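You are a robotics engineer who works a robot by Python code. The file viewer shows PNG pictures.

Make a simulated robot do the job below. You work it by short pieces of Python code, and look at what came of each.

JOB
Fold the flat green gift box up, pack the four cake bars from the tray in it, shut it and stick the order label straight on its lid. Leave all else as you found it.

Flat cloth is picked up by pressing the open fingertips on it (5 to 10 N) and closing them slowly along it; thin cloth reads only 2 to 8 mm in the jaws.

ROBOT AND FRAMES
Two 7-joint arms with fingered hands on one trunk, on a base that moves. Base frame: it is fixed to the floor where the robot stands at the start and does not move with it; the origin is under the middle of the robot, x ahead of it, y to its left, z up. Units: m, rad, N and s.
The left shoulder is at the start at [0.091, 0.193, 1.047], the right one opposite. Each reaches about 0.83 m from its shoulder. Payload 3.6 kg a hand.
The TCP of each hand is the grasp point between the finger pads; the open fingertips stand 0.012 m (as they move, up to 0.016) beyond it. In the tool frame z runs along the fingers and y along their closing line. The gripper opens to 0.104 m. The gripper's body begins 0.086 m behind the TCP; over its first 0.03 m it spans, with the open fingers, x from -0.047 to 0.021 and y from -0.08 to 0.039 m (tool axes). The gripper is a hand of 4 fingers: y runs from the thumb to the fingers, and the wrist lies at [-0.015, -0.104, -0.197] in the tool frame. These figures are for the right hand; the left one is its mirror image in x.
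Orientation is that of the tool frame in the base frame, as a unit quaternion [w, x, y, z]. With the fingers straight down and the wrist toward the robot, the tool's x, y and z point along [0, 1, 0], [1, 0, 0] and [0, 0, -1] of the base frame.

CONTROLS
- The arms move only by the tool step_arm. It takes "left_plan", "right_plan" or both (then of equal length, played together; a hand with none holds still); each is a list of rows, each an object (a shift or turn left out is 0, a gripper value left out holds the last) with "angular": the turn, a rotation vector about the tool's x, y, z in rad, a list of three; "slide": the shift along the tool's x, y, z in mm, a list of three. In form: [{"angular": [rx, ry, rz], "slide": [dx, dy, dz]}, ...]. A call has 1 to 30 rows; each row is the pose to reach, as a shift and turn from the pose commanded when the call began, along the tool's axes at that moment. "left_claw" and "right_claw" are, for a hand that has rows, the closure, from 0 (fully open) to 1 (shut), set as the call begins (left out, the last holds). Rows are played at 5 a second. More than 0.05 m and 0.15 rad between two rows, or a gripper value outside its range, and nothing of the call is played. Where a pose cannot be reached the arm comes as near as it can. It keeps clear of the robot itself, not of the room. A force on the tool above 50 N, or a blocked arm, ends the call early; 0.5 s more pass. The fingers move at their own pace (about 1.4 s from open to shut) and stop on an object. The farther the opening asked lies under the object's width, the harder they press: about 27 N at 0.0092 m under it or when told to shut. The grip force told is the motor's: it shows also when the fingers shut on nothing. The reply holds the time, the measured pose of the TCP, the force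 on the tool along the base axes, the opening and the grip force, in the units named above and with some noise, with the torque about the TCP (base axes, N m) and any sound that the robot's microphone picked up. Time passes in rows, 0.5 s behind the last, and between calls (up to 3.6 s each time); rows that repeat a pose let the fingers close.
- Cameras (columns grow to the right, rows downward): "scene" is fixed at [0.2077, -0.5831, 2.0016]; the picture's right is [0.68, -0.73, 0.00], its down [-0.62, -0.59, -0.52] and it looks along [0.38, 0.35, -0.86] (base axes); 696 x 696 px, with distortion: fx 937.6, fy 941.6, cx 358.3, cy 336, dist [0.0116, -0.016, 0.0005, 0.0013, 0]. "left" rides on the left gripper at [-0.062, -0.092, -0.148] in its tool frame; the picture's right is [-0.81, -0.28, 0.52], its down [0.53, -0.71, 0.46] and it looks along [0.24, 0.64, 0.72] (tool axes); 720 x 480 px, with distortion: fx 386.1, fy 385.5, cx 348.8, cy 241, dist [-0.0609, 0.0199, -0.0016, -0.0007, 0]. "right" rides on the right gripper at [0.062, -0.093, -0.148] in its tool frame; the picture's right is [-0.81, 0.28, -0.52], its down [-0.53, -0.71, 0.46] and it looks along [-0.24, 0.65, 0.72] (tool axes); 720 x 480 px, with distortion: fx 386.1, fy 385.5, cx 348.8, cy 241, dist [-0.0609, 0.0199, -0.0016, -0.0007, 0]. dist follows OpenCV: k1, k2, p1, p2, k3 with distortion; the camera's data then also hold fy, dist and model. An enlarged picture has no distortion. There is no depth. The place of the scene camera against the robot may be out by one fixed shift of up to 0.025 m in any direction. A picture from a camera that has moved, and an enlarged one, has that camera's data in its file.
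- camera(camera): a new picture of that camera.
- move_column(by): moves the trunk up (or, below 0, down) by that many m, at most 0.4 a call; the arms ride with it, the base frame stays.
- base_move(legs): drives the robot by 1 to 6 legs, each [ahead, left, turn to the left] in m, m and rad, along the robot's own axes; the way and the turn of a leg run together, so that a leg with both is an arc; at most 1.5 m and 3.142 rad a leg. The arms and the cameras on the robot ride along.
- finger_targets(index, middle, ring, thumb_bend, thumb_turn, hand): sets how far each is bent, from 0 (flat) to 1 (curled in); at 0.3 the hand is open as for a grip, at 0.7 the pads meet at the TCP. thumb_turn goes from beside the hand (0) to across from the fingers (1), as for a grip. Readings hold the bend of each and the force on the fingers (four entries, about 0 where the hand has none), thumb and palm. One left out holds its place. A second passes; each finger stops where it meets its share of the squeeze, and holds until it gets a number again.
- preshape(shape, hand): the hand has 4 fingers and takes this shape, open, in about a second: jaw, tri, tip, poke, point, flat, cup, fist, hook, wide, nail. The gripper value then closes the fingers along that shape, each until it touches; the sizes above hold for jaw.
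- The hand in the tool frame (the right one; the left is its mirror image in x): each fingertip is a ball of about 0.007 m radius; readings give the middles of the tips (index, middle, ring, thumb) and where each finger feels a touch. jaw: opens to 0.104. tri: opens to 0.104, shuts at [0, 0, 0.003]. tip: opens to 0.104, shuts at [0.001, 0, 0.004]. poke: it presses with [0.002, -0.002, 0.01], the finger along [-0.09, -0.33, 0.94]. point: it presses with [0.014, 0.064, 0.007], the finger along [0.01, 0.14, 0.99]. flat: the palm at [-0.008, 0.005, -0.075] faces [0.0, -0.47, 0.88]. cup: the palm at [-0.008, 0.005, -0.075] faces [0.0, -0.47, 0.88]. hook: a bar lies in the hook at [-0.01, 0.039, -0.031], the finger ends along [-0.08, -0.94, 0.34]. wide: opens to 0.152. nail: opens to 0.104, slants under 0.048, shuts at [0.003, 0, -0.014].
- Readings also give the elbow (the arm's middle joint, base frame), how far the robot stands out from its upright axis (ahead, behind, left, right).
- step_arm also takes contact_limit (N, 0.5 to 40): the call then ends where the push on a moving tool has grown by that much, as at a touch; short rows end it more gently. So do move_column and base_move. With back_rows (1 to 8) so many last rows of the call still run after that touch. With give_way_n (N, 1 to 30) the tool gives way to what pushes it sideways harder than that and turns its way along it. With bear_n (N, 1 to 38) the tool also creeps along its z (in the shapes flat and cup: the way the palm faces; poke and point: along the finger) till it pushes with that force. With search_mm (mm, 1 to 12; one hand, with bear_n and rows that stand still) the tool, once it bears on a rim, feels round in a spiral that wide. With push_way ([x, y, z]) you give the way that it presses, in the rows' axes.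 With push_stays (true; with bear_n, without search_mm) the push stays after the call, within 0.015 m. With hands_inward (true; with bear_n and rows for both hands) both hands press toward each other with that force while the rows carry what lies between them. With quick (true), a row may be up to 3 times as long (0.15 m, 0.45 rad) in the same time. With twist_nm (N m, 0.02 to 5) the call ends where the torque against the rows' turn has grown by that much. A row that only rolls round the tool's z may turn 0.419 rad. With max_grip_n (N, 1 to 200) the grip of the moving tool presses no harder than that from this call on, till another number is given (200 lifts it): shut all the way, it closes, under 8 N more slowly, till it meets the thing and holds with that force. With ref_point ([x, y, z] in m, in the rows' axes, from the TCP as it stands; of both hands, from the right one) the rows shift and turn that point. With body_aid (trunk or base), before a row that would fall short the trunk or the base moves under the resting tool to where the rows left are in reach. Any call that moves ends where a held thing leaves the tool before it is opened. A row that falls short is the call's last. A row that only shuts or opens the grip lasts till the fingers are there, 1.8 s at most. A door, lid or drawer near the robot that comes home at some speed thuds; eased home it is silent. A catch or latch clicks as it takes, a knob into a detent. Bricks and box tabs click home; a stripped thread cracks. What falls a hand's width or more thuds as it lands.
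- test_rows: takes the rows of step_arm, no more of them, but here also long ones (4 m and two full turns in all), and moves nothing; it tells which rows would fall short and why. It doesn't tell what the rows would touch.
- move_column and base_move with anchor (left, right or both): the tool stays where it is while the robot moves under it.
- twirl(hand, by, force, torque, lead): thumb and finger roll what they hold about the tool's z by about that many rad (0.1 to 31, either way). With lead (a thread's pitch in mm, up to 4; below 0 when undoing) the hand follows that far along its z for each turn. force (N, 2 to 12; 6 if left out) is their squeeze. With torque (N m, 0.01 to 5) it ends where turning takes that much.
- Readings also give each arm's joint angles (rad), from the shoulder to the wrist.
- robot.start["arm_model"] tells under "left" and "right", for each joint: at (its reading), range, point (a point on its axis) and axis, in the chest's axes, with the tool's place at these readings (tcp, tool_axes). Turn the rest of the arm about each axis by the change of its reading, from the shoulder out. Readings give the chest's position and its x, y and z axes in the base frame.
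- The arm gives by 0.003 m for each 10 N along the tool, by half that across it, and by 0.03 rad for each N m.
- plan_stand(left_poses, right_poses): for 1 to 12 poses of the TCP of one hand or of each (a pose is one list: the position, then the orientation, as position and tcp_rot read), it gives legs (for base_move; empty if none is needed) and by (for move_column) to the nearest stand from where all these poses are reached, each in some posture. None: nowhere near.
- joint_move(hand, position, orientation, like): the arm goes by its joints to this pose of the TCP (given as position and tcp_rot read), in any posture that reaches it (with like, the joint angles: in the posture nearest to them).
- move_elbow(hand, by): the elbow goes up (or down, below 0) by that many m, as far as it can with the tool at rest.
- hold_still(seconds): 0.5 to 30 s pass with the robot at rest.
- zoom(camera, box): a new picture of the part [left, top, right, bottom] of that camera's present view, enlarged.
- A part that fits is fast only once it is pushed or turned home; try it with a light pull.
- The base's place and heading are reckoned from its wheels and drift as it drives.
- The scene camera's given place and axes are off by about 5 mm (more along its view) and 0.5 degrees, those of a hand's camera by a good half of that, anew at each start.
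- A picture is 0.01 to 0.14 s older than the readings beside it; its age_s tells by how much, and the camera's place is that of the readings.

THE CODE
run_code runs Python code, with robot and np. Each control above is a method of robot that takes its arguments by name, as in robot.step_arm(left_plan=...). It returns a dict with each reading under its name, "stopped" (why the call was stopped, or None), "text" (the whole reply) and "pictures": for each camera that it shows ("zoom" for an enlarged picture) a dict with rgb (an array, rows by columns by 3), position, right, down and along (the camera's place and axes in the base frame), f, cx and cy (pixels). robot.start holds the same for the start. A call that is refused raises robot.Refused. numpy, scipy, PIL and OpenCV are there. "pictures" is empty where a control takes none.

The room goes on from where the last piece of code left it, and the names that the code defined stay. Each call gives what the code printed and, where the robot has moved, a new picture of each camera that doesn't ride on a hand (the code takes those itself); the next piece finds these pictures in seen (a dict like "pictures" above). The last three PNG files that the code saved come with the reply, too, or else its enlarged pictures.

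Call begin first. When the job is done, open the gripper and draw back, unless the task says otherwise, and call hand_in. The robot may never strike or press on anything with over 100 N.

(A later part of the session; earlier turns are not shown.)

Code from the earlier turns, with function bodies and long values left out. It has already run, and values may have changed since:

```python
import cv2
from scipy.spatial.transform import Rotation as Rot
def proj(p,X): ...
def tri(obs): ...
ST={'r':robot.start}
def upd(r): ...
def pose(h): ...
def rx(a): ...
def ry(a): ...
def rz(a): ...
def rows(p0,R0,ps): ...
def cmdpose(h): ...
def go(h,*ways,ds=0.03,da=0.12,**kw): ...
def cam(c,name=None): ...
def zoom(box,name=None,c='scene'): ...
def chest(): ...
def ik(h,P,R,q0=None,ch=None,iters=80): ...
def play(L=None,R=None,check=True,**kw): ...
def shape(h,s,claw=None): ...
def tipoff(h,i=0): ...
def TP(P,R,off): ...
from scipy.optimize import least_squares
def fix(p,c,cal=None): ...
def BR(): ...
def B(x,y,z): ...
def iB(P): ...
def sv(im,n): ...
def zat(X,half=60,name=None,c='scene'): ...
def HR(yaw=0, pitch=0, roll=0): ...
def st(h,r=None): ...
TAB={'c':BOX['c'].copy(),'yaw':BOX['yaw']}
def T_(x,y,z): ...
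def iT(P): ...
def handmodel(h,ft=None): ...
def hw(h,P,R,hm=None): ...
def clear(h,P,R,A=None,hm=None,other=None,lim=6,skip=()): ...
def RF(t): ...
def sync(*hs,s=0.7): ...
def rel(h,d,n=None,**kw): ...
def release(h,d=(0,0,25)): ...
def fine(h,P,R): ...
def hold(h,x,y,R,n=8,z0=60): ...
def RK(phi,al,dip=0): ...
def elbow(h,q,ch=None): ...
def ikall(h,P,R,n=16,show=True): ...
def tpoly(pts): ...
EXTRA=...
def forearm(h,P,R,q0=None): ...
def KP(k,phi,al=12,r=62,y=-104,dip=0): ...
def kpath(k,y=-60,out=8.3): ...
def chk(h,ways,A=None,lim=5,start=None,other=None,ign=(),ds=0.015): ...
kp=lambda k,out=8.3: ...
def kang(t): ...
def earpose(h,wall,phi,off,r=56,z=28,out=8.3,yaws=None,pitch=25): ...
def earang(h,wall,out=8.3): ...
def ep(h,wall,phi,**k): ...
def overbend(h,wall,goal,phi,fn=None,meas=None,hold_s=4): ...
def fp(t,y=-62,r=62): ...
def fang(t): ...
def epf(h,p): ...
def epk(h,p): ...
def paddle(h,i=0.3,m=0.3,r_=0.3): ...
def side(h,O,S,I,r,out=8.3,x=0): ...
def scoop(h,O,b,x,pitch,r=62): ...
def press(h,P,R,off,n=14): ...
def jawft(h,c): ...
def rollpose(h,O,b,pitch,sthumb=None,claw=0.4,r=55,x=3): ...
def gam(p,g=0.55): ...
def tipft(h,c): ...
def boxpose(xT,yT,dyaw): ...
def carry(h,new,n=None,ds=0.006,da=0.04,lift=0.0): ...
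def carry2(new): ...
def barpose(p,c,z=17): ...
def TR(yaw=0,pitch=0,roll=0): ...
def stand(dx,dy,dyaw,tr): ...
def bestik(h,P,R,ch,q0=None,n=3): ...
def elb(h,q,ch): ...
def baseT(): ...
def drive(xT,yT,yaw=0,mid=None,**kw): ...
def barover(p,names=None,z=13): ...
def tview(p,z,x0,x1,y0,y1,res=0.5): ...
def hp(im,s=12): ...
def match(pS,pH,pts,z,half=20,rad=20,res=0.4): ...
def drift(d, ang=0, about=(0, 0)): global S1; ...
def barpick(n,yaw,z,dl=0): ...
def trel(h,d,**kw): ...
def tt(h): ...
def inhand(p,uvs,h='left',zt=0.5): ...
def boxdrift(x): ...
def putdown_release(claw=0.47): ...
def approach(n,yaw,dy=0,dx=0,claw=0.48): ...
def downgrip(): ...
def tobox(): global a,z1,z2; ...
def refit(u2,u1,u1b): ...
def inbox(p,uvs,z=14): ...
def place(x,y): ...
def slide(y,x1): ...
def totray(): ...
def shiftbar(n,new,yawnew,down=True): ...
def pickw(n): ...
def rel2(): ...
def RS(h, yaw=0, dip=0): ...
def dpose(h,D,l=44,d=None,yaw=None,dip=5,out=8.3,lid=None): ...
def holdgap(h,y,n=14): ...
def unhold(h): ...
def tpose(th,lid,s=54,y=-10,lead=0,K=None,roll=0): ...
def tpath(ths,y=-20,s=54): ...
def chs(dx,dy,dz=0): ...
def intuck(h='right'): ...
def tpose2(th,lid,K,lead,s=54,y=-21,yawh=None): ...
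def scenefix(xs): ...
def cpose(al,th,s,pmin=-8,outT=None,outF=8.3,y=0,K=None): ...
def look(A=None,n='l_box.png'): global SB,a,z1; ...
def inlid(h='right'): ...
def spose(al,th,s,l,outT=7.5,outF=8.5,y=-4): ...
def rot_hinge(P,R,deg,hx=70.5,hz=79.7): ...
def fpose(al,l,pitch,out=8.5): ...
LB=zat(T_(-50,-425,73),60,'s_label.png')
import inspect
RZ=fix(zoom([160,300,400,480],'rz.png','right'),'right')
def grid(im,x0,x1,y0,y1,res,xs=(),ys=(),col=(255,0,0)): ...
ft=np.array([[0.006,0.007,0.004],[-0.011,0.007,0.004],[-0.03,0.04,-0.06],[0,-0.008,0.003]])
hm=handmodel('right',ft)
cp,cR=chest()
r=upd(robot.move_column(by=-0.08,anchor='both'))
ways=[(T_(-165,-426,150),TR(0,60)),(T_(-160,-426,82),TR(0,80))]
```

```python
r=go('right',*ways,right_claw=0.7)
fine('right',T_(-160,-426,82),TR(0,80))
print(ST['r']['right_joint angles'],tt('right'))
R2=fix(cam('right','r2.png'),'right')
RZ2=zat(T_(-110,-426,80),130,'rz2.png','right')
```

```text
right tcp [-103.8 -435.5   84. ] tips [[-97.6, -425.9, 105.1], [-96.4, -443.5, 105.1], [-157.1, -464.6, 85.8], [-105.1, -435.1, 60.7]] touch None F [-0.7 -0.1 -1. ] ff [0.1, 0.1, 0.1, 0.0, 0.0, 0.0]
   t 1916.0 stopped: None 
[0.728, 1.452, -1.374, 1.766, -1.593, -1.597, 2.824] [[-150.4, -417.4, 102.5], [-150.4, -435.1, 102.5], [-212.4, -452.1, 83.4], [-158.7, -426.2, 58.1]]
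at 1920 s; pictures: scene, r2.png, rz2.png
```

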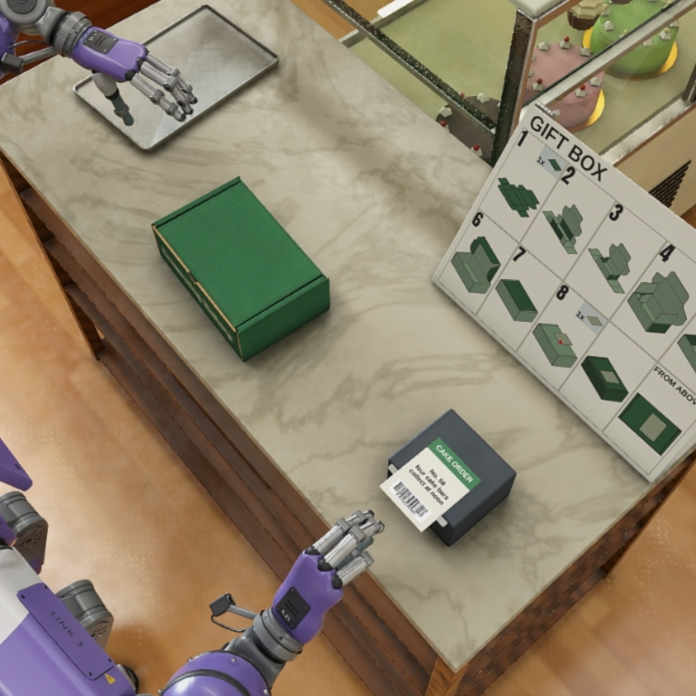

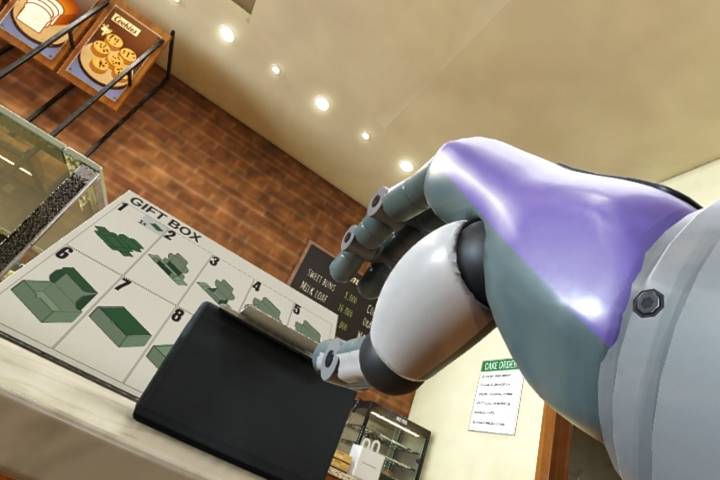

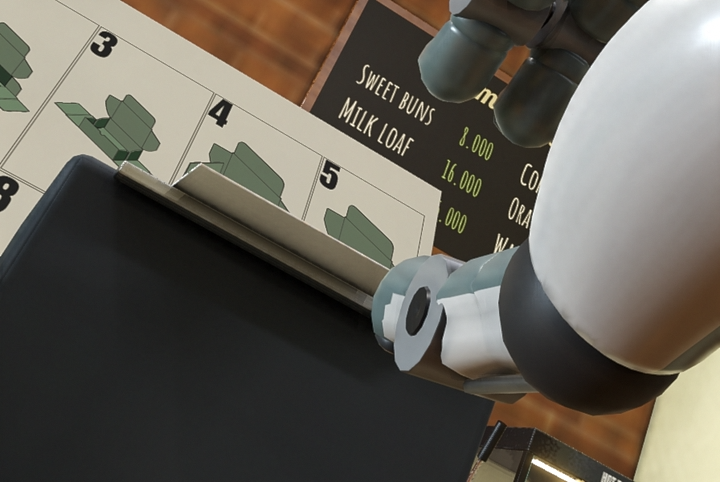

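```python
for obs in ([(RZ2,(202,163)),(RZ,(220,305))],[(RZ2,(202,163)),(LB,(24,390))],[(RZ2,(202,163)),(LB,(24,390)),(RZ,(220,305))]):
    X,e=tri(obs);print(iT(X).round(1),e)
X,e=tri([(RZ2,(125,161)),(RZ,(196,217))]);print('bar',iT(X).round(1),e)
z=zoom([430,350,565,440],'note.png','right')
```

```text
[-108.3 -389.2   77.2] [0.0008, 0.0008]
[-110.2 -387.9   76.6] [0.0003, 0.0003]
[-109.8 -388.6   77.5] [0.0009, 0.001, 0.0013]
bar [ -84.2 -376.9   75.8] [0.0004, 0.0004]
at 1922 s; pictures: note.png
```

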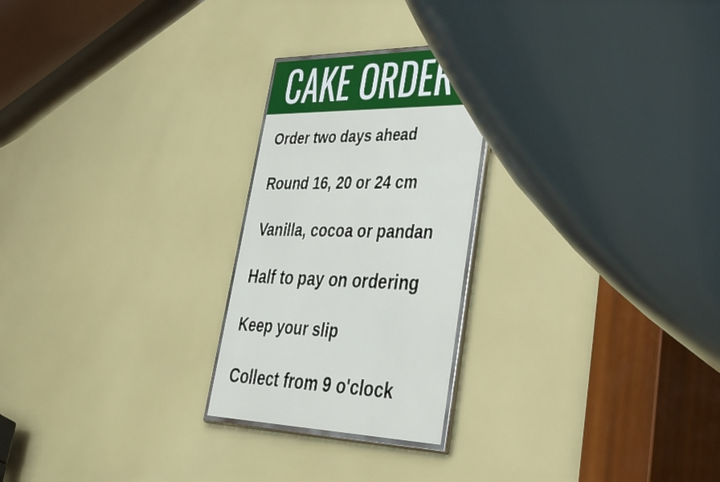

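```python
R80=TR(0,80)
mid=lambda h='right':(0.25*(tipoff(h,0)+tipoff(h,1))+0.5*tipoff(h,3))
print(mid())
r=go('right',TP(T_(-125,-426,77.5),R80,mid()),right_claw=0.8,ds=0.015)
r=go('right',TP(T_(-98,-426,77.5),R80,mid()),ds=0.006,contact_limit=3)
fine('right',*TP(T_(-98,-426,77.5),R80,mid()))
print(tt('right'),ST['r'].get('right_touch'))
RZ3=zat(T_(-100,-420,78),110,'rz3.png','right')
SZ3=zat(T_(-80,-426,78),70,'sz3.png','scene')
```

```text
[ 0.0004 -0.0006  0.003 ]
right tcp [ -69.7 -435.    79.4] tips [[-63.5, -426.5, 94.1], [-63.0, -444.1, 95.2], [-124.7, -463.6, 81.7], [-70.2, -435.0, 64.0]] touch None F [0.3 0.2 0.7] ff [0.0, 0.0, 0.0, 0.0, 0.0, 0.0]
   t 1925.2 stopped: None 
right tcp [ -41.5 -434.8   77. ] tips [[-35.5, -425.8, 92.8], [-32.9, -443.1, 94.2], [-95.0, -463.5, 79.7], [-42.0, -434.9, 58.1]] touch None F [ 0.  -0.7 -0.4] ff [0.1, 0.0, 0.1, 0.0, 0.1, 0.0]
   t 1927.4 stopped: None 
[[-94.2, -417.4, 94.7], [-92.9, -434.9, 96.1], [-156.5, -450.4, 81.6], [-101.4, -425.9, 60.0]] None
at 1932 s; pictures: scene, rz3.png, sz3.png
```

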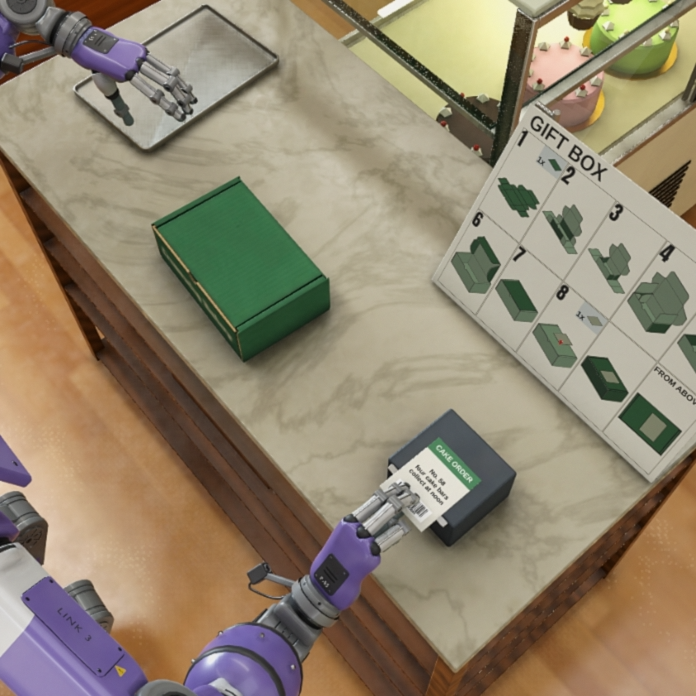

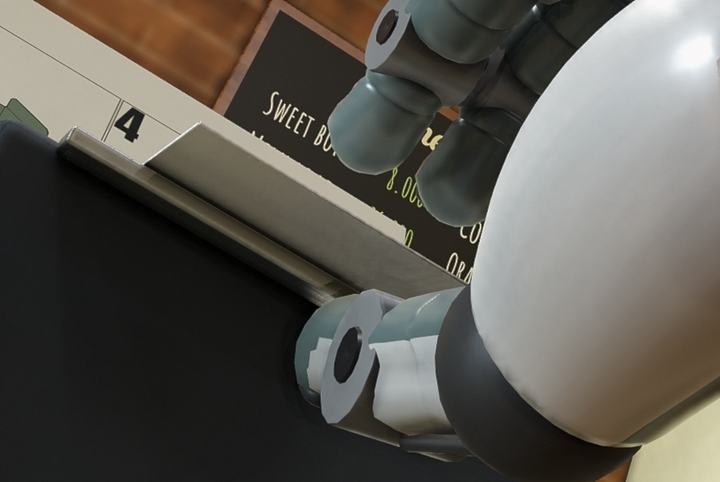

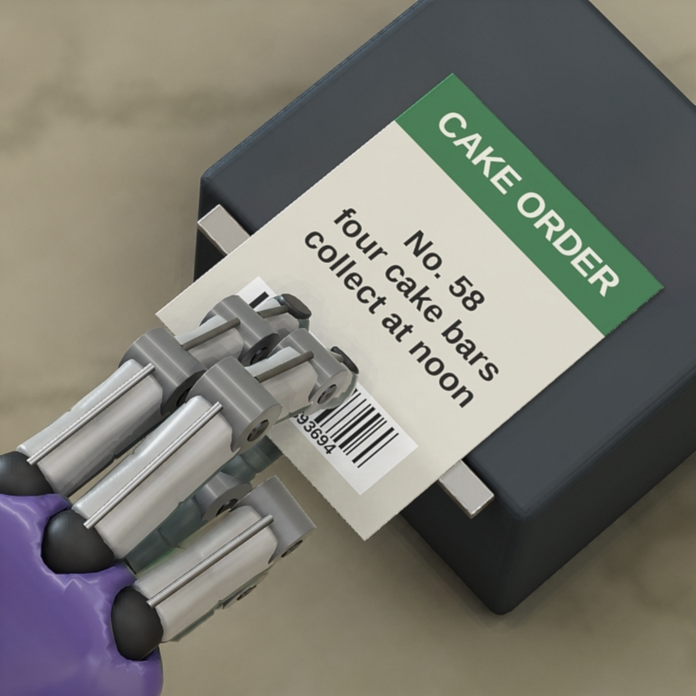

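```python
X,e=tri([(RZ3,(201,122)),(SZ3,(156,313))]);print(iT(X).round(1),e)
r=play(R=[cmdpose('right')]*5,right_claw=0.9,check=False,max_grip_n=7)
print(tt('right'))
r=play(R=[cmdpose('right')]*10,right_claw=1.0,check=False,max_grip_n=7)
print(tt('right'),r['right_opening'],r['right_gripper_force'],r.get('heard'))
RZ4=zat(T_(-100,-420,78),110,'rz4.png','right')
SZ4=zat(T_(-80,-426,78),70,'sz4.png','scene')
```

```text
[-109.8 -388.3   76.9] [0.0008, 0.0008]
right tcp [ -42.4 -433.5   78.9] tips [[-37.1, -423.8, 89.7], [-35.9, -442.0, 89.8], [-96.2, -461.7, 81.7], [-41.4, -433.5, 65.5]] touch None F [ 0.  -0.2 -0.1] ff [0.1, 0.0, 0.1, 0.1, 0.0, 0.0]
   t 1935.0 stopped: None 
[[-95.0, -416.6, 89.7], [-95.0, -434.8, 89.8], [-156.4, -450.4, 81.7], [-99.8, -426.0, 65.5]]
right tcp [ -42.5 -433.5   78.9] tips [[-38.4, -424.2, 83.1], [-37.2, -441.1, 82.6], [-105.8, -461.6, 85.4], [-40.8, -433.0, 71.5]] touch [[-38.1, -423.9, 77.4], [-37.1, -441.3, 76.8], None, [-40.8, -433.9, 77.6]] F [ 0.  -0.1  0. ] ff [2.9, 3.8, 0.0, 0.1, 6.6, 0.0]
   t 1937.8 stopped: None 
[[-96.2, -416.9, 83.1], [-96.2, -433.8, 82.6], [-166.1, -449.6, 85.4], [-99.3, -425.5, 71.5]] 0.0 7.1 None
at 1940 s; pictures: scene, rz4.png, sz4.png
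```

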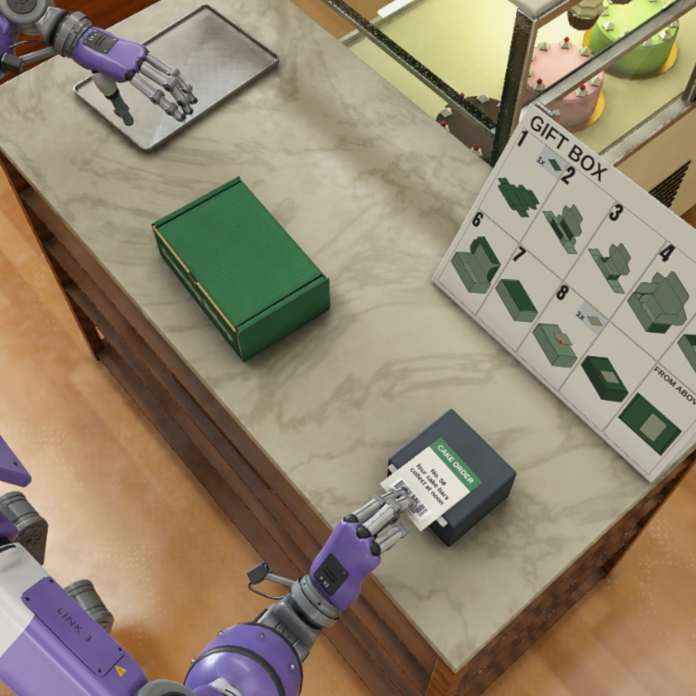

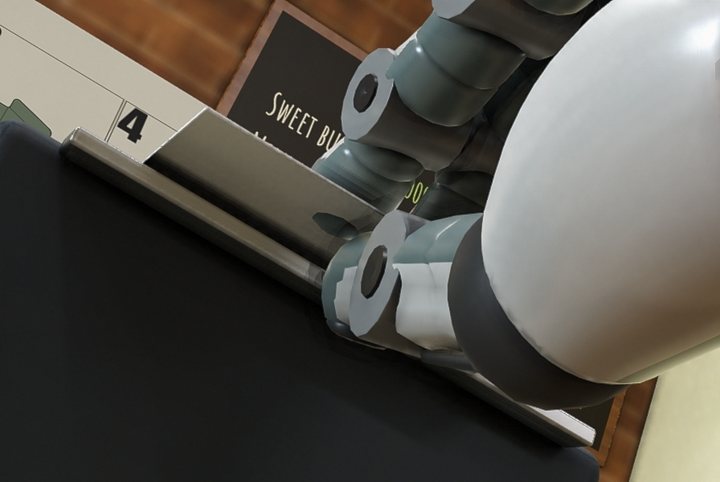

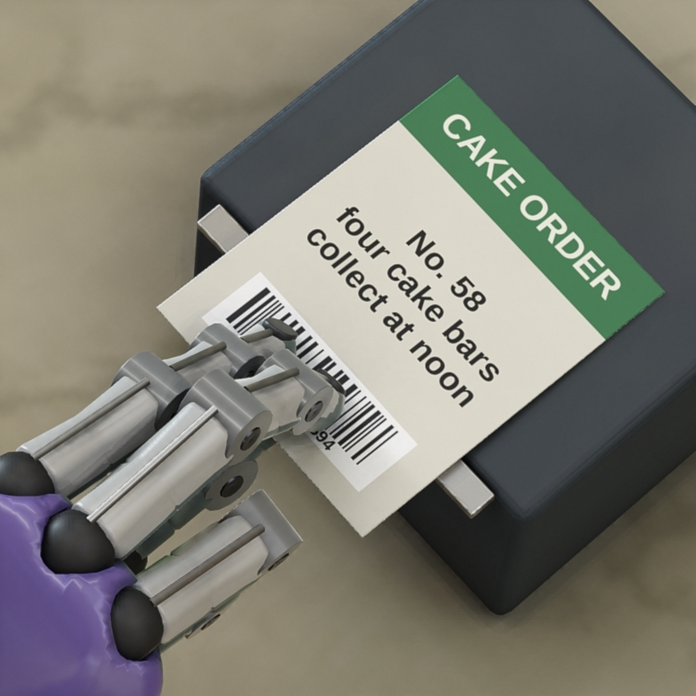

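```python
P,R=cmdpose('right')
r=go('right',(P+np.array([0,0,0.02]),R),ds=0.004,contact_limit=6)
print(tt('right'),r.get('heard'))
RZ5=zat(T_(-80,-420,95),140,'rz5.png','right')
SZ5=zat(T_(-70,-426,90),70,'sz5.png','scene')
```

```text
right tcp [ -40.2 -432.8   99.4] tips [[-35.9, -424.1, 104.7], [-35.9, -440.4, 104.1], [-104.5, -461.4, 107.4], [-38.4, -431.5, 92.8]] touch [[-36.7, -423.7, 99.7], [-36.2, -438.8, 97.0], None, [-37.4, -432.8, 98.4]] F [ 0.6 -0.1  0.2] ff [3.0, 3.7, 0.1, 0.1, 6.7, 0.0]
   t 1943.7 stopped: None 
[[-93.8, -416.9, 104.7], [-94.9, -433.2, 104.1], [-164.7, -449.5, 107.4], [-96.8, -424.1, 92.8]] None
at 1946 s; pictures: scene, rz5.png, sz5.png
```

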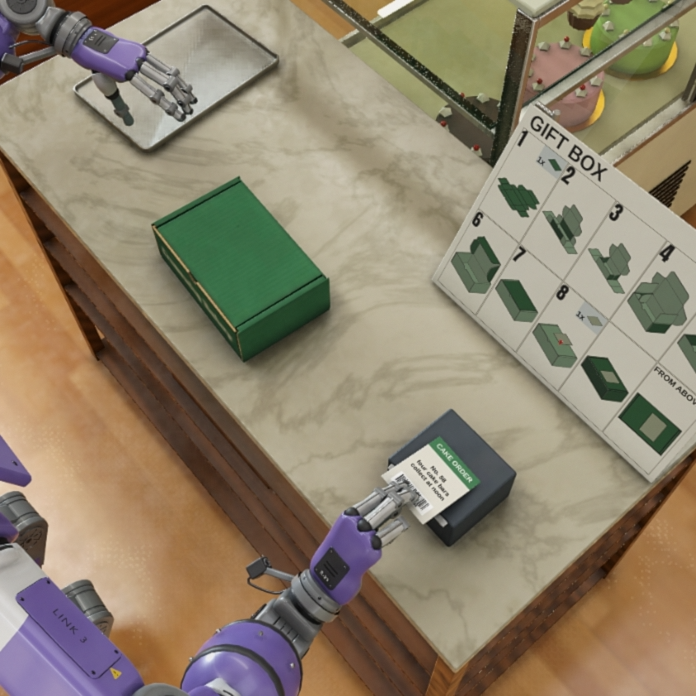

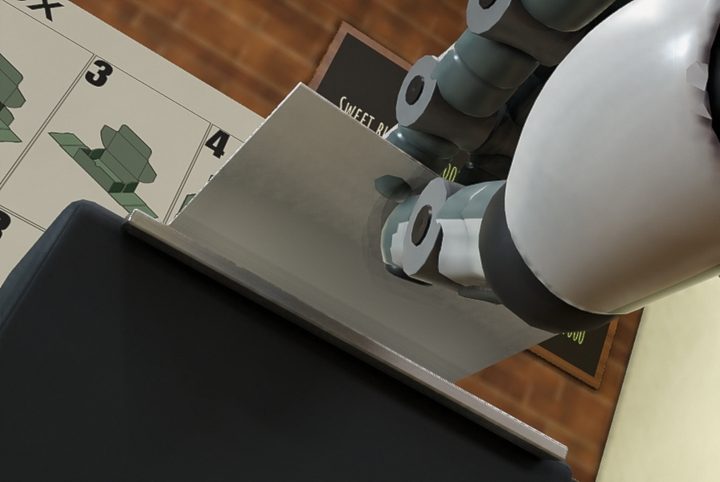

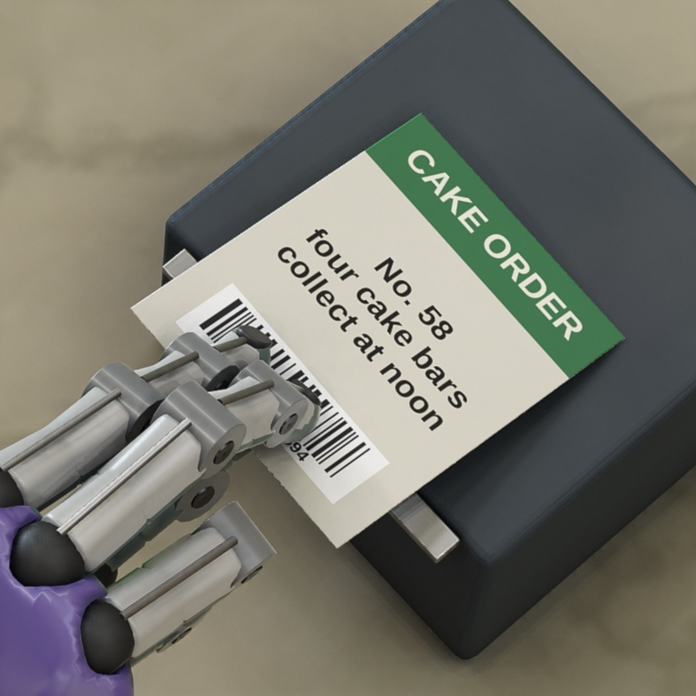

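```python
P,R=cmdpose('right')
r=go('right',(P+np.array([0,0,0.05]),R),ds=0.006,contact_limit=6)
print(tt('right'),r.get('heard'))
R6=fix(cam('right','r6.png'),'right')
RZ6=zat(T_(-70,-420,135),150,'rz6.png','right')
SZ6=zat(T_(-60,-426,135),70,'sz6.png','scene')
```

```text
right tcp [ -40.4 -433.8  147.3] tips [[-36.1, -425.0, 152.6], [-36.1, -441.3, 152.0], [-104.7, -462.3, 155.3], [-38.6, -434.0, 141.2]] touch [[-37.0, -424.7, 147.3], [-36.5, -441.6, 144.9], None, [-37.5, -433.9, 147.5]] F [-0.2  0.4  0.4] ff [3.1, 3.7, 0.0, 0.0, 6.7, 0.0]
   t 1950.3 stopped: None 
[[-94.1, -417.8, 152.6], [-95.2, -434.1, 152.0], [-164.9, -450.5, 155.3], [-97.2, -426.6, 141.2]] None
at 1953 s; pictures: scene, r6.png, rz6.png, sz6.png
```

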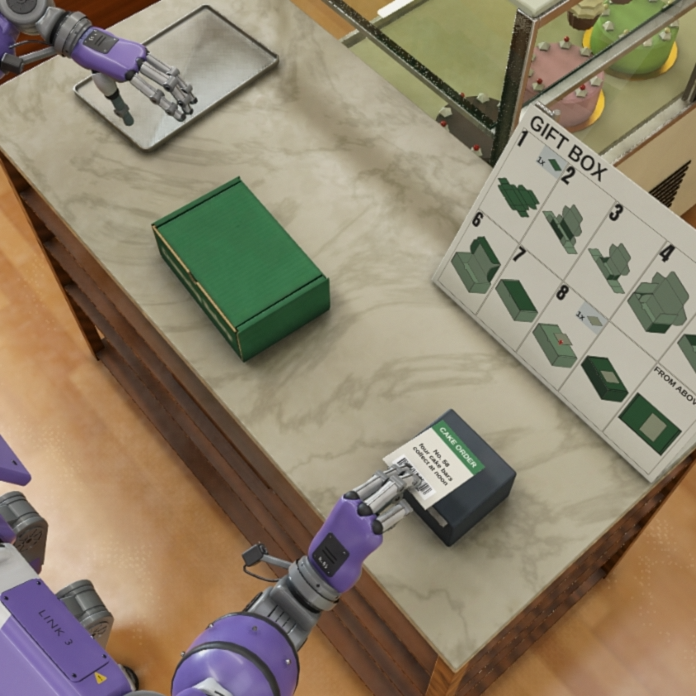

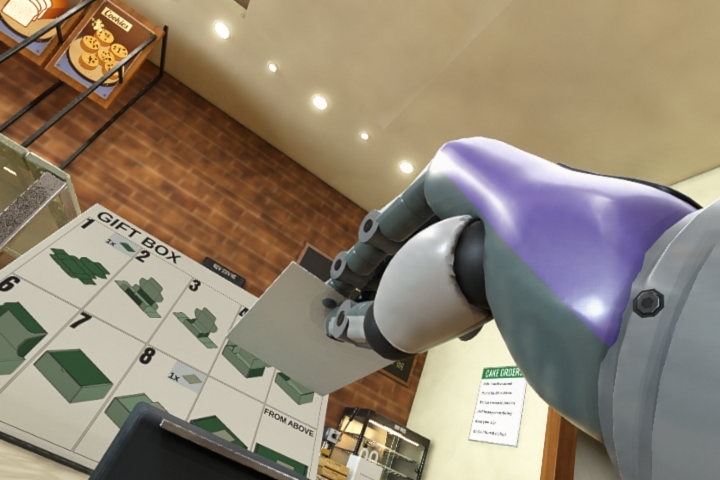

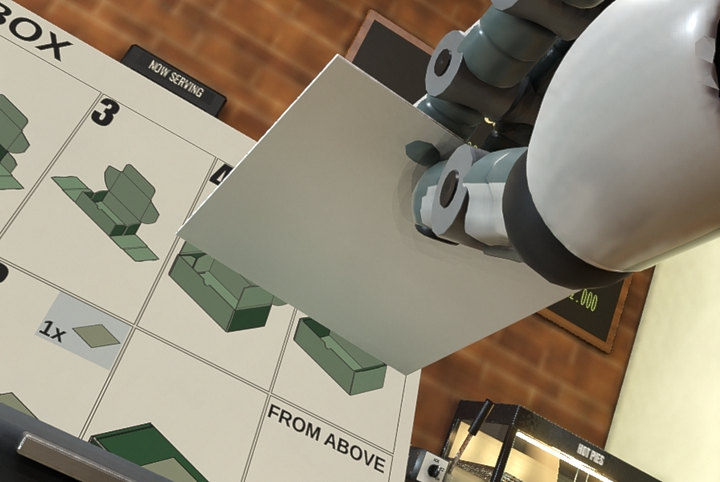

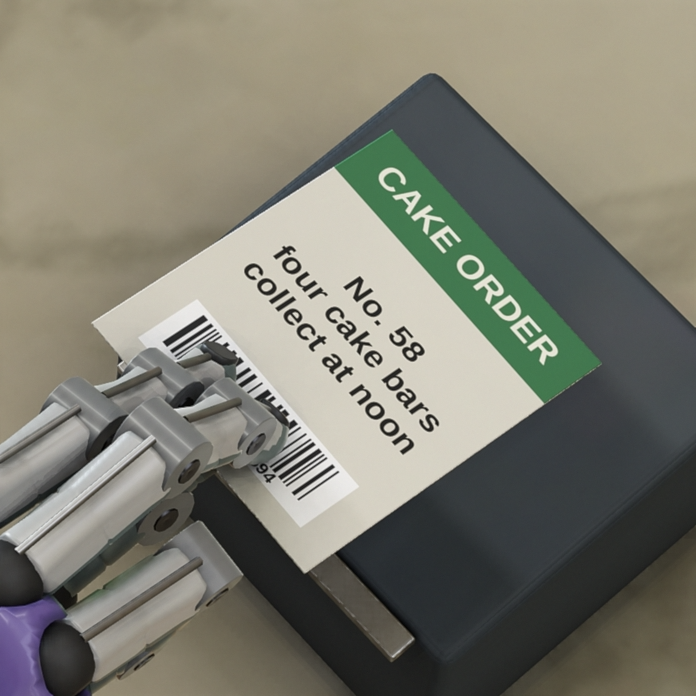

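```python
LC={'FL':(50,37.5,0),'FR':(50,-37.5,0),'NR':(-50,-37.5,0),'NL':(-50,37.5,0)}
def labfit(obs,P0,R0,scale=False):
    def f(v):
        Rr=Rot.from_rotvec(v[3:6]).as_matrix()@R0;Pp=P0+v[:3]/1000;e=[]
        sc=np.array([1+v[6],1+v[7],1]) if scale else 1
        for p,uv,n in obs:
            W=Pp+Rr@(np.array(LC[n])*sc)/1000
            e+=list((proj(p,W)[0]-uv)*((W-p['position'])@p['along'])/p['f']*1000)
        return np.array(e)
    s=least_squares(f,np.zeros(8 if scale else 6))
    Rr=Rot.from_rotvec(s.x[3:6]).as_matrix()@R0;Pp=P0+s.x[:3]/1000
    print('res',s.fun.round(1),s.x[6:].round(3))
    return Pp,Rr
def labshow(Pp,Rr,fr='B'):
    F=BR() if fr=='B' else rz(TAB['yaw']);inv=iB if fr=='B' else iT
    print('centre',inv(Pp).round(1),'yaw,pitch,roll',Rot.from_matrix(F.T@Rr).as_euler('ZYX',degrees=True).round(1),{n:inv(Pp+Rr@np.array(c)/1000).round(1).tolist() for n,c in LC.items()})
o6=[(RZ6,(338,55),'NL'),(RZ6,(177,233),'FL'),(RZ6,(405,375),'FR'),(SZ6,(392,129),'FL'),(SZ6,(602,365),'FR'),(SZ6,(304,573),'NR'),(SZ6,(91,321),'NL')]
Pl,Rl=labfit(o6,T_(-60,-426,135),rz(TAB['yaw']),True);labshow(Pl,Rl,'T')
Pl,Rl=labfit(o6,T_(-60,-426,135),rz(TAB['yaw']));labshow(Pl,Rl,'T')
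Ph,Rh=pose('right')
LP=Rh.T@(Pl-Ph);LR=Rh.T@Rl
print(LP*1000,LR.round(3))
```

```text
res [-0.9 -1.  -0.9 -0.8 -0.7 -0.7  0.9  1.1  0.1  0.6  0.1  0.4  0.8  0.8] [-0.004  0.003]
centre [ -59.9 -426.2  138. ] yaw,pitch,roll [-1.3 14.7  3.8] {'FL': [-10.1, -389.9, 127.7], 'FR': [-13.0, -464.7, 122.9], 'NR': [-109.7, -462.5, 148.3], 'NL': [-106.8, -387.7, 153.1]}
res [-0.7 -1.1 -0.9 -0.6 -0.8 -0.8  1.1  1.2  0.1  0.5 -0.1  0.4  0.8  0.9] []
centre [ -59.9 -426.2  138. ] yaw,pitch,roll [-1.3 14.8  3.8] {'FL': [-10.1, -389.9, 127.7], 'FR': [-13.0, -464.7, 122.9], 'NR': [-109.7, -462.5, 148.4], 'NL': [-106.8, -387.7, 153.2]}
[ 0.2615 -2.3084 40.0351] [[-0.017  0.997 -0.07 ]
 [-0.082  0.069  0.994]
 [ 0.996  0.023  0.081]]
at 1953 s; pictures: none, as the robot has not moved
```

```python
def handfor(xf,yf,zf,th,yaw=0,roll=0):
    Rl=BR()@rz(yaw)@rx(roll)@ry(th)
    Pl=B(xf,yf,zf)-Rl@np.array([0.05,0,0])
    Rh=Rl@LR.T
    return Pl-Rh@LP,Rh
print(ry(20).round(2))
for th in (14,16,18,20,22,25):
    P,R=handfor(50,-20,81.5,th)
    print(th,iB(P).round(1),clear('right',P,R,lim=14))
ways=[(B(-60,-250,160),handfor(50,-20,112,20)[1]),handfor(50,-20,125,20),handfor(50,-20,110,20)]
chk('right',ways,lim=15)
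```

```text
[[ 0.94  0.    0.34]
 [ 0.    1.    0.  ]
 [-0.34  0.    0.94]]
14 [-37.6 -21.  102.4] [('t0', 'F', 6.5), ('t1', 'F', 0.2), ('t2', 'F', 10.4), ('t0', 'Lid', 9.2), ('t1', 'Lid', 1.0), ('t2', 'Lid', 3.0), ('t0', 'T', 9.2), ('t1', 'T', 1.0), ('t2', 'T', 8.8)]
16 [-36.8 -21.  105.4] [('t0', 'F', 8.8), ('t1', 'F', 4.4), ('t2', 'F', 13.1), ('t0', 'Lid', 11.4), ('t1', 'Lid', 5.2), ('t2', 'Lid', 6.8), ('t0', 'T', 11.4), ('t1', 'T', 5.2), ('t2', 'T', 11.8)]
18 [-36.  -21.  108.5] [('t0', 'F', 11.7), ('t1', 'F', 8.7), ('t1', 'Lid', 9.5), ('t2', 'Lid', 10.5), ('t1', 'T', 9.5)]
20 [-35.  -21.  111.4] [('t1', 'F', 12.9), ('t1', 'Lid', 13.7), ('t1', 'T', 13.7)]
22 [-33.9 -21.  114.4] []
25 [-32.  -21.  118.7] []
chk right 30 rows: clear
at 1953 s; pictures: none, as the robot has not moved
```

```python
r=go('right',*ways,ds=0.02,da=0.08)
fine('right',*handfor(50,-20,110,19))
st('right')
SZ7=zat(B(0,0,70),105,'sz7.png','scene')
RZ7=zat(B(10,-20,110),150,'rz7.png','right')
LZ7=zat(B(0,0,80),170,'lz7.png','left')
```

```text
right tcp [-31.9 -20.4 139.7] tips [[-27.3, -10.8, 143.3], [-26.5, -29.0, 143.1], [-96.0, -46.3, 155.0], [-30.7, -21.1, 133.5]] touch [[-27.7, -11.4, 137.9], [-28.5, -28.2, 138.4], None, [-30.0, -20.1, 138.2]] F [ 0.6 -0.3  0. ] ff [3.2, 3.6, 0.0, 0.0, 6.7, 0.1]
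   t 1960.3 stopped: None 
right tcp [-35.5 -22.5 138.7] tips [[-31.0, -12.8, 142.4], [-30.0, -31.0, 142.1], [-99.6, -48.9, 153.0], [-34.2, -23.1, 132.5]] touch [[-31.8, -13.3, 137.1], [-32.0, -30.8, 136.9], None, [-33.1, -22.9, 136.3]] F [ 0.   0.4 -0.3] ff [3.3, 3.6, 0.1, 0.0, 6.9, 0.1]
at 1965 s; pictures: scene, sz7.png, rz7.png, lz7.png
```

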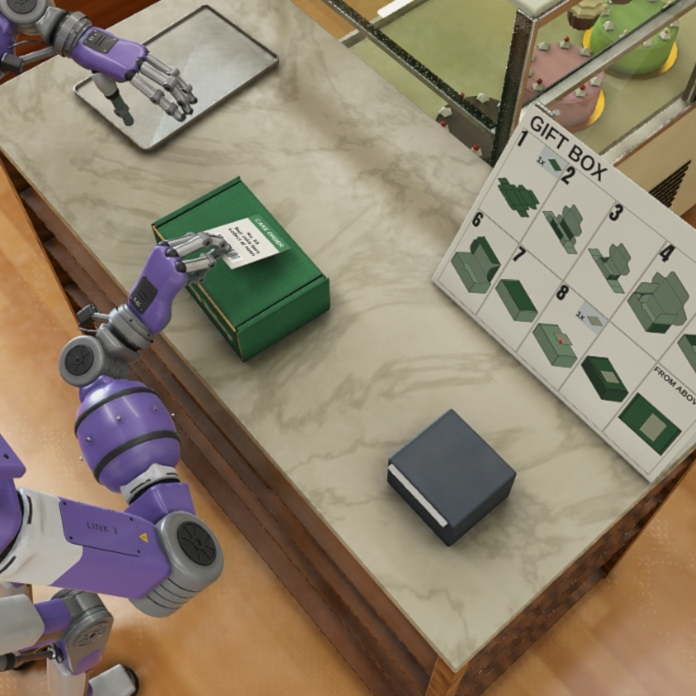

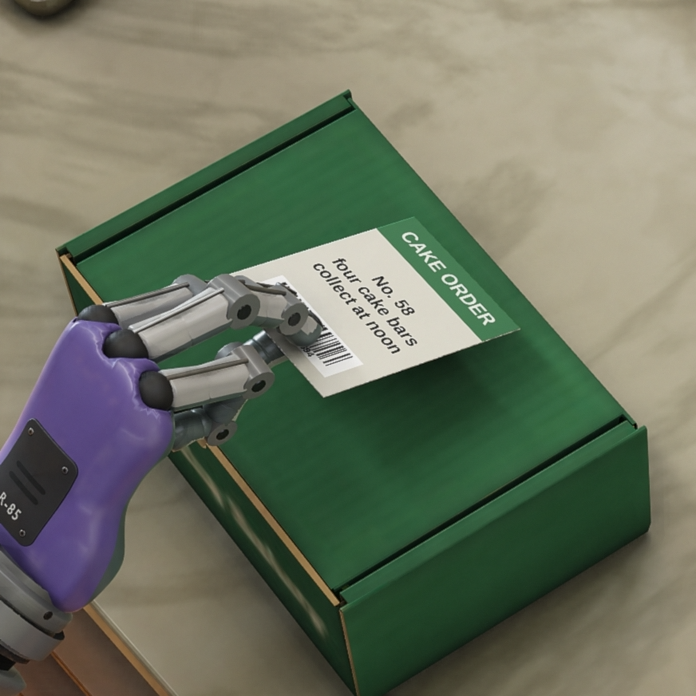

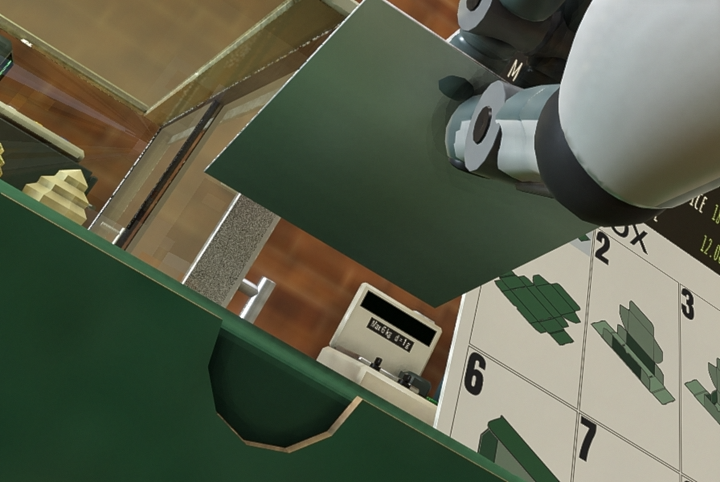

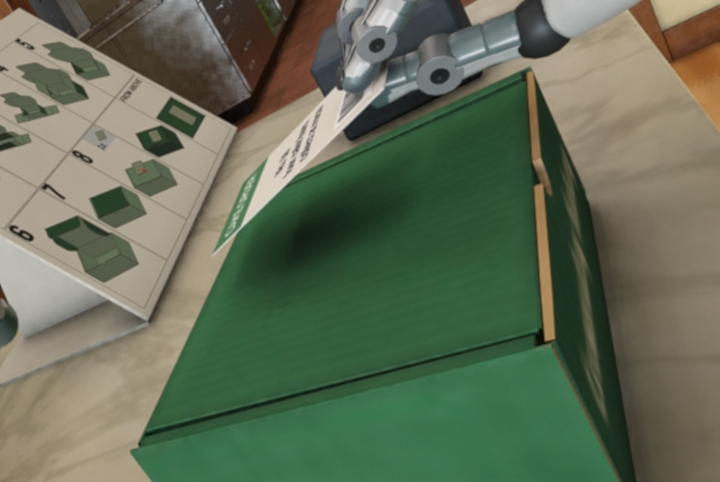

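```python
o7=[(SZ7,(413,217),'FL'),(SZ7,(520,330),'FR'),(SZ7,(324,398),'NR'),(RZ7,(205,171),'FL'),(RZ7,(436,308),'FR'),(LZ7,(212,255),'FL'),(LZ7,(266,160),'FR')]
Ph,Rh=pose('right');labshow(Ph+Rh@LP,Rh@LR)
Pl,Rl=labfit(o7,Ph+Rh@LP,Rh@LR);labshow(Pl,Rl)
# left-hand poke options
print(ST['r']['left_shape'],ST['r']['left_joint angles'])
```

```text
centre [  2.7 -21.4 126.5] yaw,pitch,roll [ 0.2 19.   0.3] {'FL': [49.9, 16.3, 110.4], 'FR': [50.1, -58.7, 110.0], 'NR': [-44.5, -59.1, 142.6], 'NL': [-44.6, 15.9, 143.0]}
res [ 0.3  1.  -2.1  1.2 -4.1 -1.   2.6  0.5  3.2  0.4  2.5 -2.9 -7.3  7.9] []
centre [  0.3 -22.6 126.2] yaw,pitch,roll [-0.1 20.4 -1. ] {'FL': [47.0, 14.8, 108.2], 'FR': [47.3, -60.2, 109.4], 'NR': [-46.5, -60.0, 144.2], 'NL': [-46.7, 15.0, 143.0]}
jaw [1.326, 0.866, -0.543, 1.325, 2.011, -1.192, -1.079]
at 1965 s; pictures: none, as the robot has not moved
```

```python
Pl,Rl=labfit(o7[:-1],Ph+Rh@LP,Rh@LR);labshow(Pl,Rl)
def labover(p,Pl,Rl,lid=True):
    im=np.asarray(p['rgb']).astype('uint8').copy()
    W=[Pl+Rl@np.array(c)/1000 for c in LC.values()]
    for w in W:
        u,v=proj(p,w)[0];cv2.circle(im,(int(round(u)),int(round(v))),4,(255,0,0),1)
    if lid:
        for c in [(75,113),(75,-113),(-75,-113),(-75,113)]:
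            u,v=proj(p,B(*c,81))[0];cv2.circle(im,(int(round(u)),int(round(v))),4,(255,255,0),1)
    return im
LZ7b=zat(Pl,100,None,'left');SZ7b=zat(Pl,60,None,'scene')
sv(labover(LZ7b,Ph+Rh@LP,Rh@LR),'a.png');sv(labover(SZ7b,Ph+Rh@LP,Rh@LR),'b.png');sv(labover(RZ7,Ph+Rh@LP,Rh@LR),'c.png')
```

```text
res [ 0.7 -0.5  0.  -1.  -0.4 -0.1  0.2  0.3 -0.5  0.6  1.  -0.6] []
centre [  2.7 -22.2 124.2] yaw,pitch,roll [ 1.8 19.4 -0.4] {'FL': [48.7, 16.7, 107.4], 'FR': [51.1, -58.2, 107.9], 'NR': [-43.2, -61.2, 141.0], 'NL': [-45.6, 13.8, 140.6]}
at 1968 s; pictures: a.png, b.png, c.png
```

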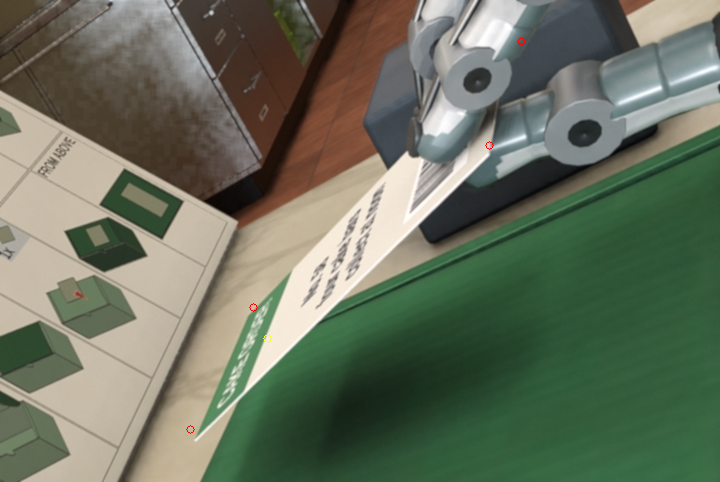

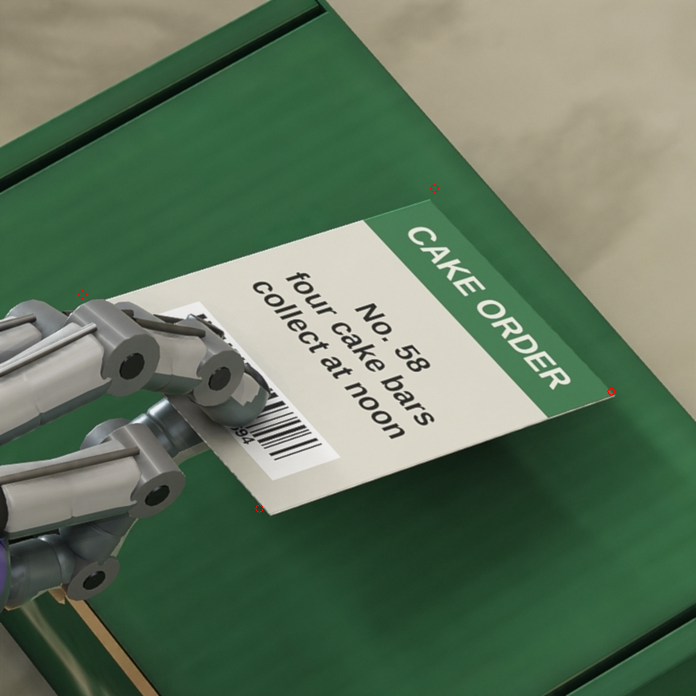

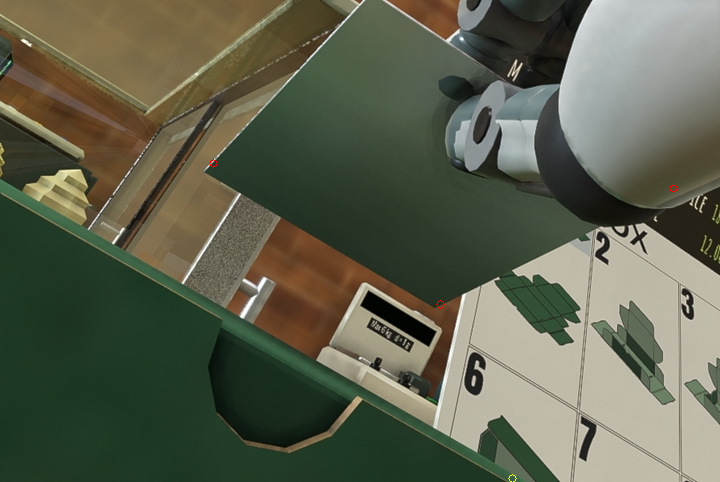

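```python
o7b=[(SZ7b,(429,199),'FL'),(SZ7b,(615,396),'FR'),(SZ7b,(271,515),'NR'),(RZ7,(205,171),'FL'),(RZ7,(436,308),'FR'),(LZ7b,(195,441),'FL'),(LZ7b,(489,153),'NL')]
Pl,Rl=labfit(o7b,Ph+Rh@LP,Rh@LR);labshow(Pl,Rl)
LP=Rh.T@(Pl-Ph);LR=Rh.T@Rl
r=shape('left','poke')
print(r['left_gripper_force'],r['left_opening'])
for yaw,pit in((-60,20),(-75,20),(-90,20),(-75,10)):
    RLp=HR(yaw,pit);w=TP(B(37,-20,94),RLp,tipoff('left',0))
    P,R=handfor(50,-20,81.5,19)
    q,e,m=ik('left',*w);print(yaw,pit,q.round(2),round(e,4),round(m,2),clear('left',*w,other=hw('right',P,R),lim=30))
```

```text
res [ 1.  -0.7  0.1 -0.7 -0.4 -0.8  0.1  0.5 -0.6  0.8  0.4 -0.7  1.  -0.4] []
centre [  3.5 -21.9 124.3] yaw,pitch,roll [ 1.3 19.7 -0.3] {'FL': [49.6, 16.7, 107.3], 'FR': [51.4, -58.3, 107.7], 'NR': [-42.7, -60.4, 141.4], 'NL': [-44.5, 14.6, 141.0]}
left poke [[-0.0022, 0.0035, 0.004], [0.0091, -0.0029, -0.0413], [0.0247, -0.0074, -0.0534], [-0.0095, -0.0017, -0.0377]] [0.7, 0.9, 0.94, 1.0, 0.95]
0.1 0.0
-60 20 [ 1.46  0.49 -0.93  1.5   1.4  -0.9  -0.45] 0.0 0.89 [('f02', 'K', 29.7), ('f01', 'Lid', 23.2), ('f02', 'Lid', 6.3), ('t1', 'Lid', 25.4), ('t2', 'Lid', 25.9), ('t1', 'otherhand', 27.0), ('t2', 'otherhand', 28.1)]
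-75 20 [ 1.49  0.37 -0.82  1.25  1.63 -1.13 -0.88] 0.0 0.77 [('f02', 'K', 29.7), ('f01', 'Lid', 23.2), ('f02', 'Lid', 6.3), ('t1', 'Lid', 25.3), ('t2', 'Lid', 25.8)]
-90 20 [ 1.61  0.25 -0.83  0.9   1.78 -1.37 -1.24] 0.0 0.63 [('f02', 'K', 29.7), ('f01', 'Lid', 23.2), ('f02', 'Lid', 6.3), ('t1', 'Lid', 25.3), ('t2', 'Lid', 25.8)]
-75 10 [ 1.63  0.36 -0.98  1.22  1.58 -1.18 -0.76] 0.0 0.76 [('f02', 'K', 29.7), ('f01', 'Lid', 23.0), ('f02', 'Lid', 6.3)]
at 1972 s; pictures: scene
```

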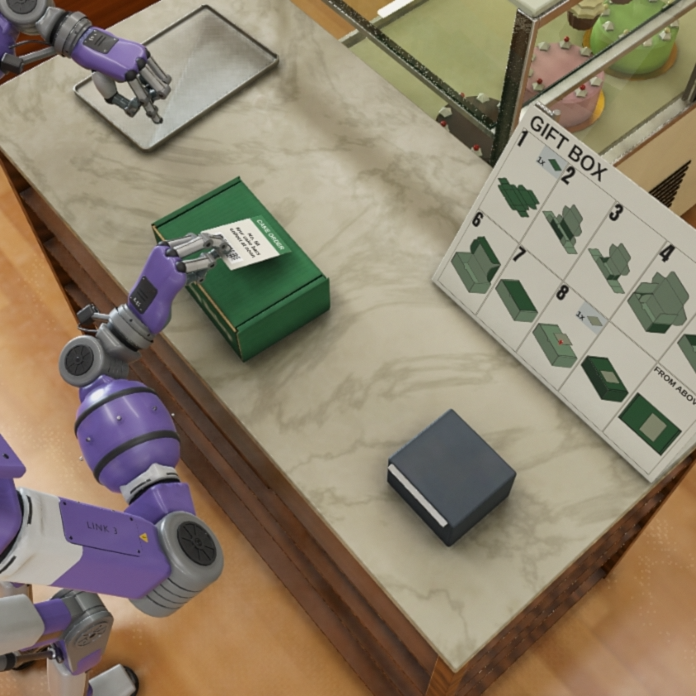

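```python
r=go('right',handfor(50,-20,89,19),ds=0.005,contact_limit=3)
fine('right',*handfor(50,-20,89,19))
RLp=HR(-78,15)
lw=[TP(B(40,120,165),RLp,tipoff('left',0)),TP(B(42,40,135),RLp,tipoff('left',0))]
chk('left',lw,lim=20)
r=go('left',*lw,ds=0.02)
sync('left')
SZ8=zat(B(0,-10,85),90,'sz8.png','scene')
RZ8=zat(B(10,-20,105),160,'rz8.png','right')
LZ8=zat(B(0,-20,90),200,'lz8.png','left')
```

```text
right tcp [-36.8 -20.5 119.7] tips [[-32.6, -11.4, 123.4], [-32.2, -29.0, 122.8], [-101.5, -45.6, 133.5], [-36.1, -21.2, 112.1]] touch [[-33.4, -11.7, 118.8], [-32.4, -29.5, 118.2], None, [-33.2, -20.5, 118.0]] F [0.1 0.2 0.4] ff [3.2, 3.3, 0.0, 0.1, 6.5, 0.1]
   t 1973.2 stopped: None 
chk left 14 rows: clear
left tcp [ 43.2  41.7 136.6] tips [[41.2, 41.2, 133.3], [49.4, 58.8, 180.6], [63.6, 67.8, 188.7], [35.0, 53.6, 175.8]] touch None F [-0.1  0.6  1.1] ff [0.0, 0.0, 0.1, 0.1, 0.1, 0.0]
   t 1977.0 stopped: None
at 1978 s; pictures: scene, sz8.png, rz8.png, lz8.png
```

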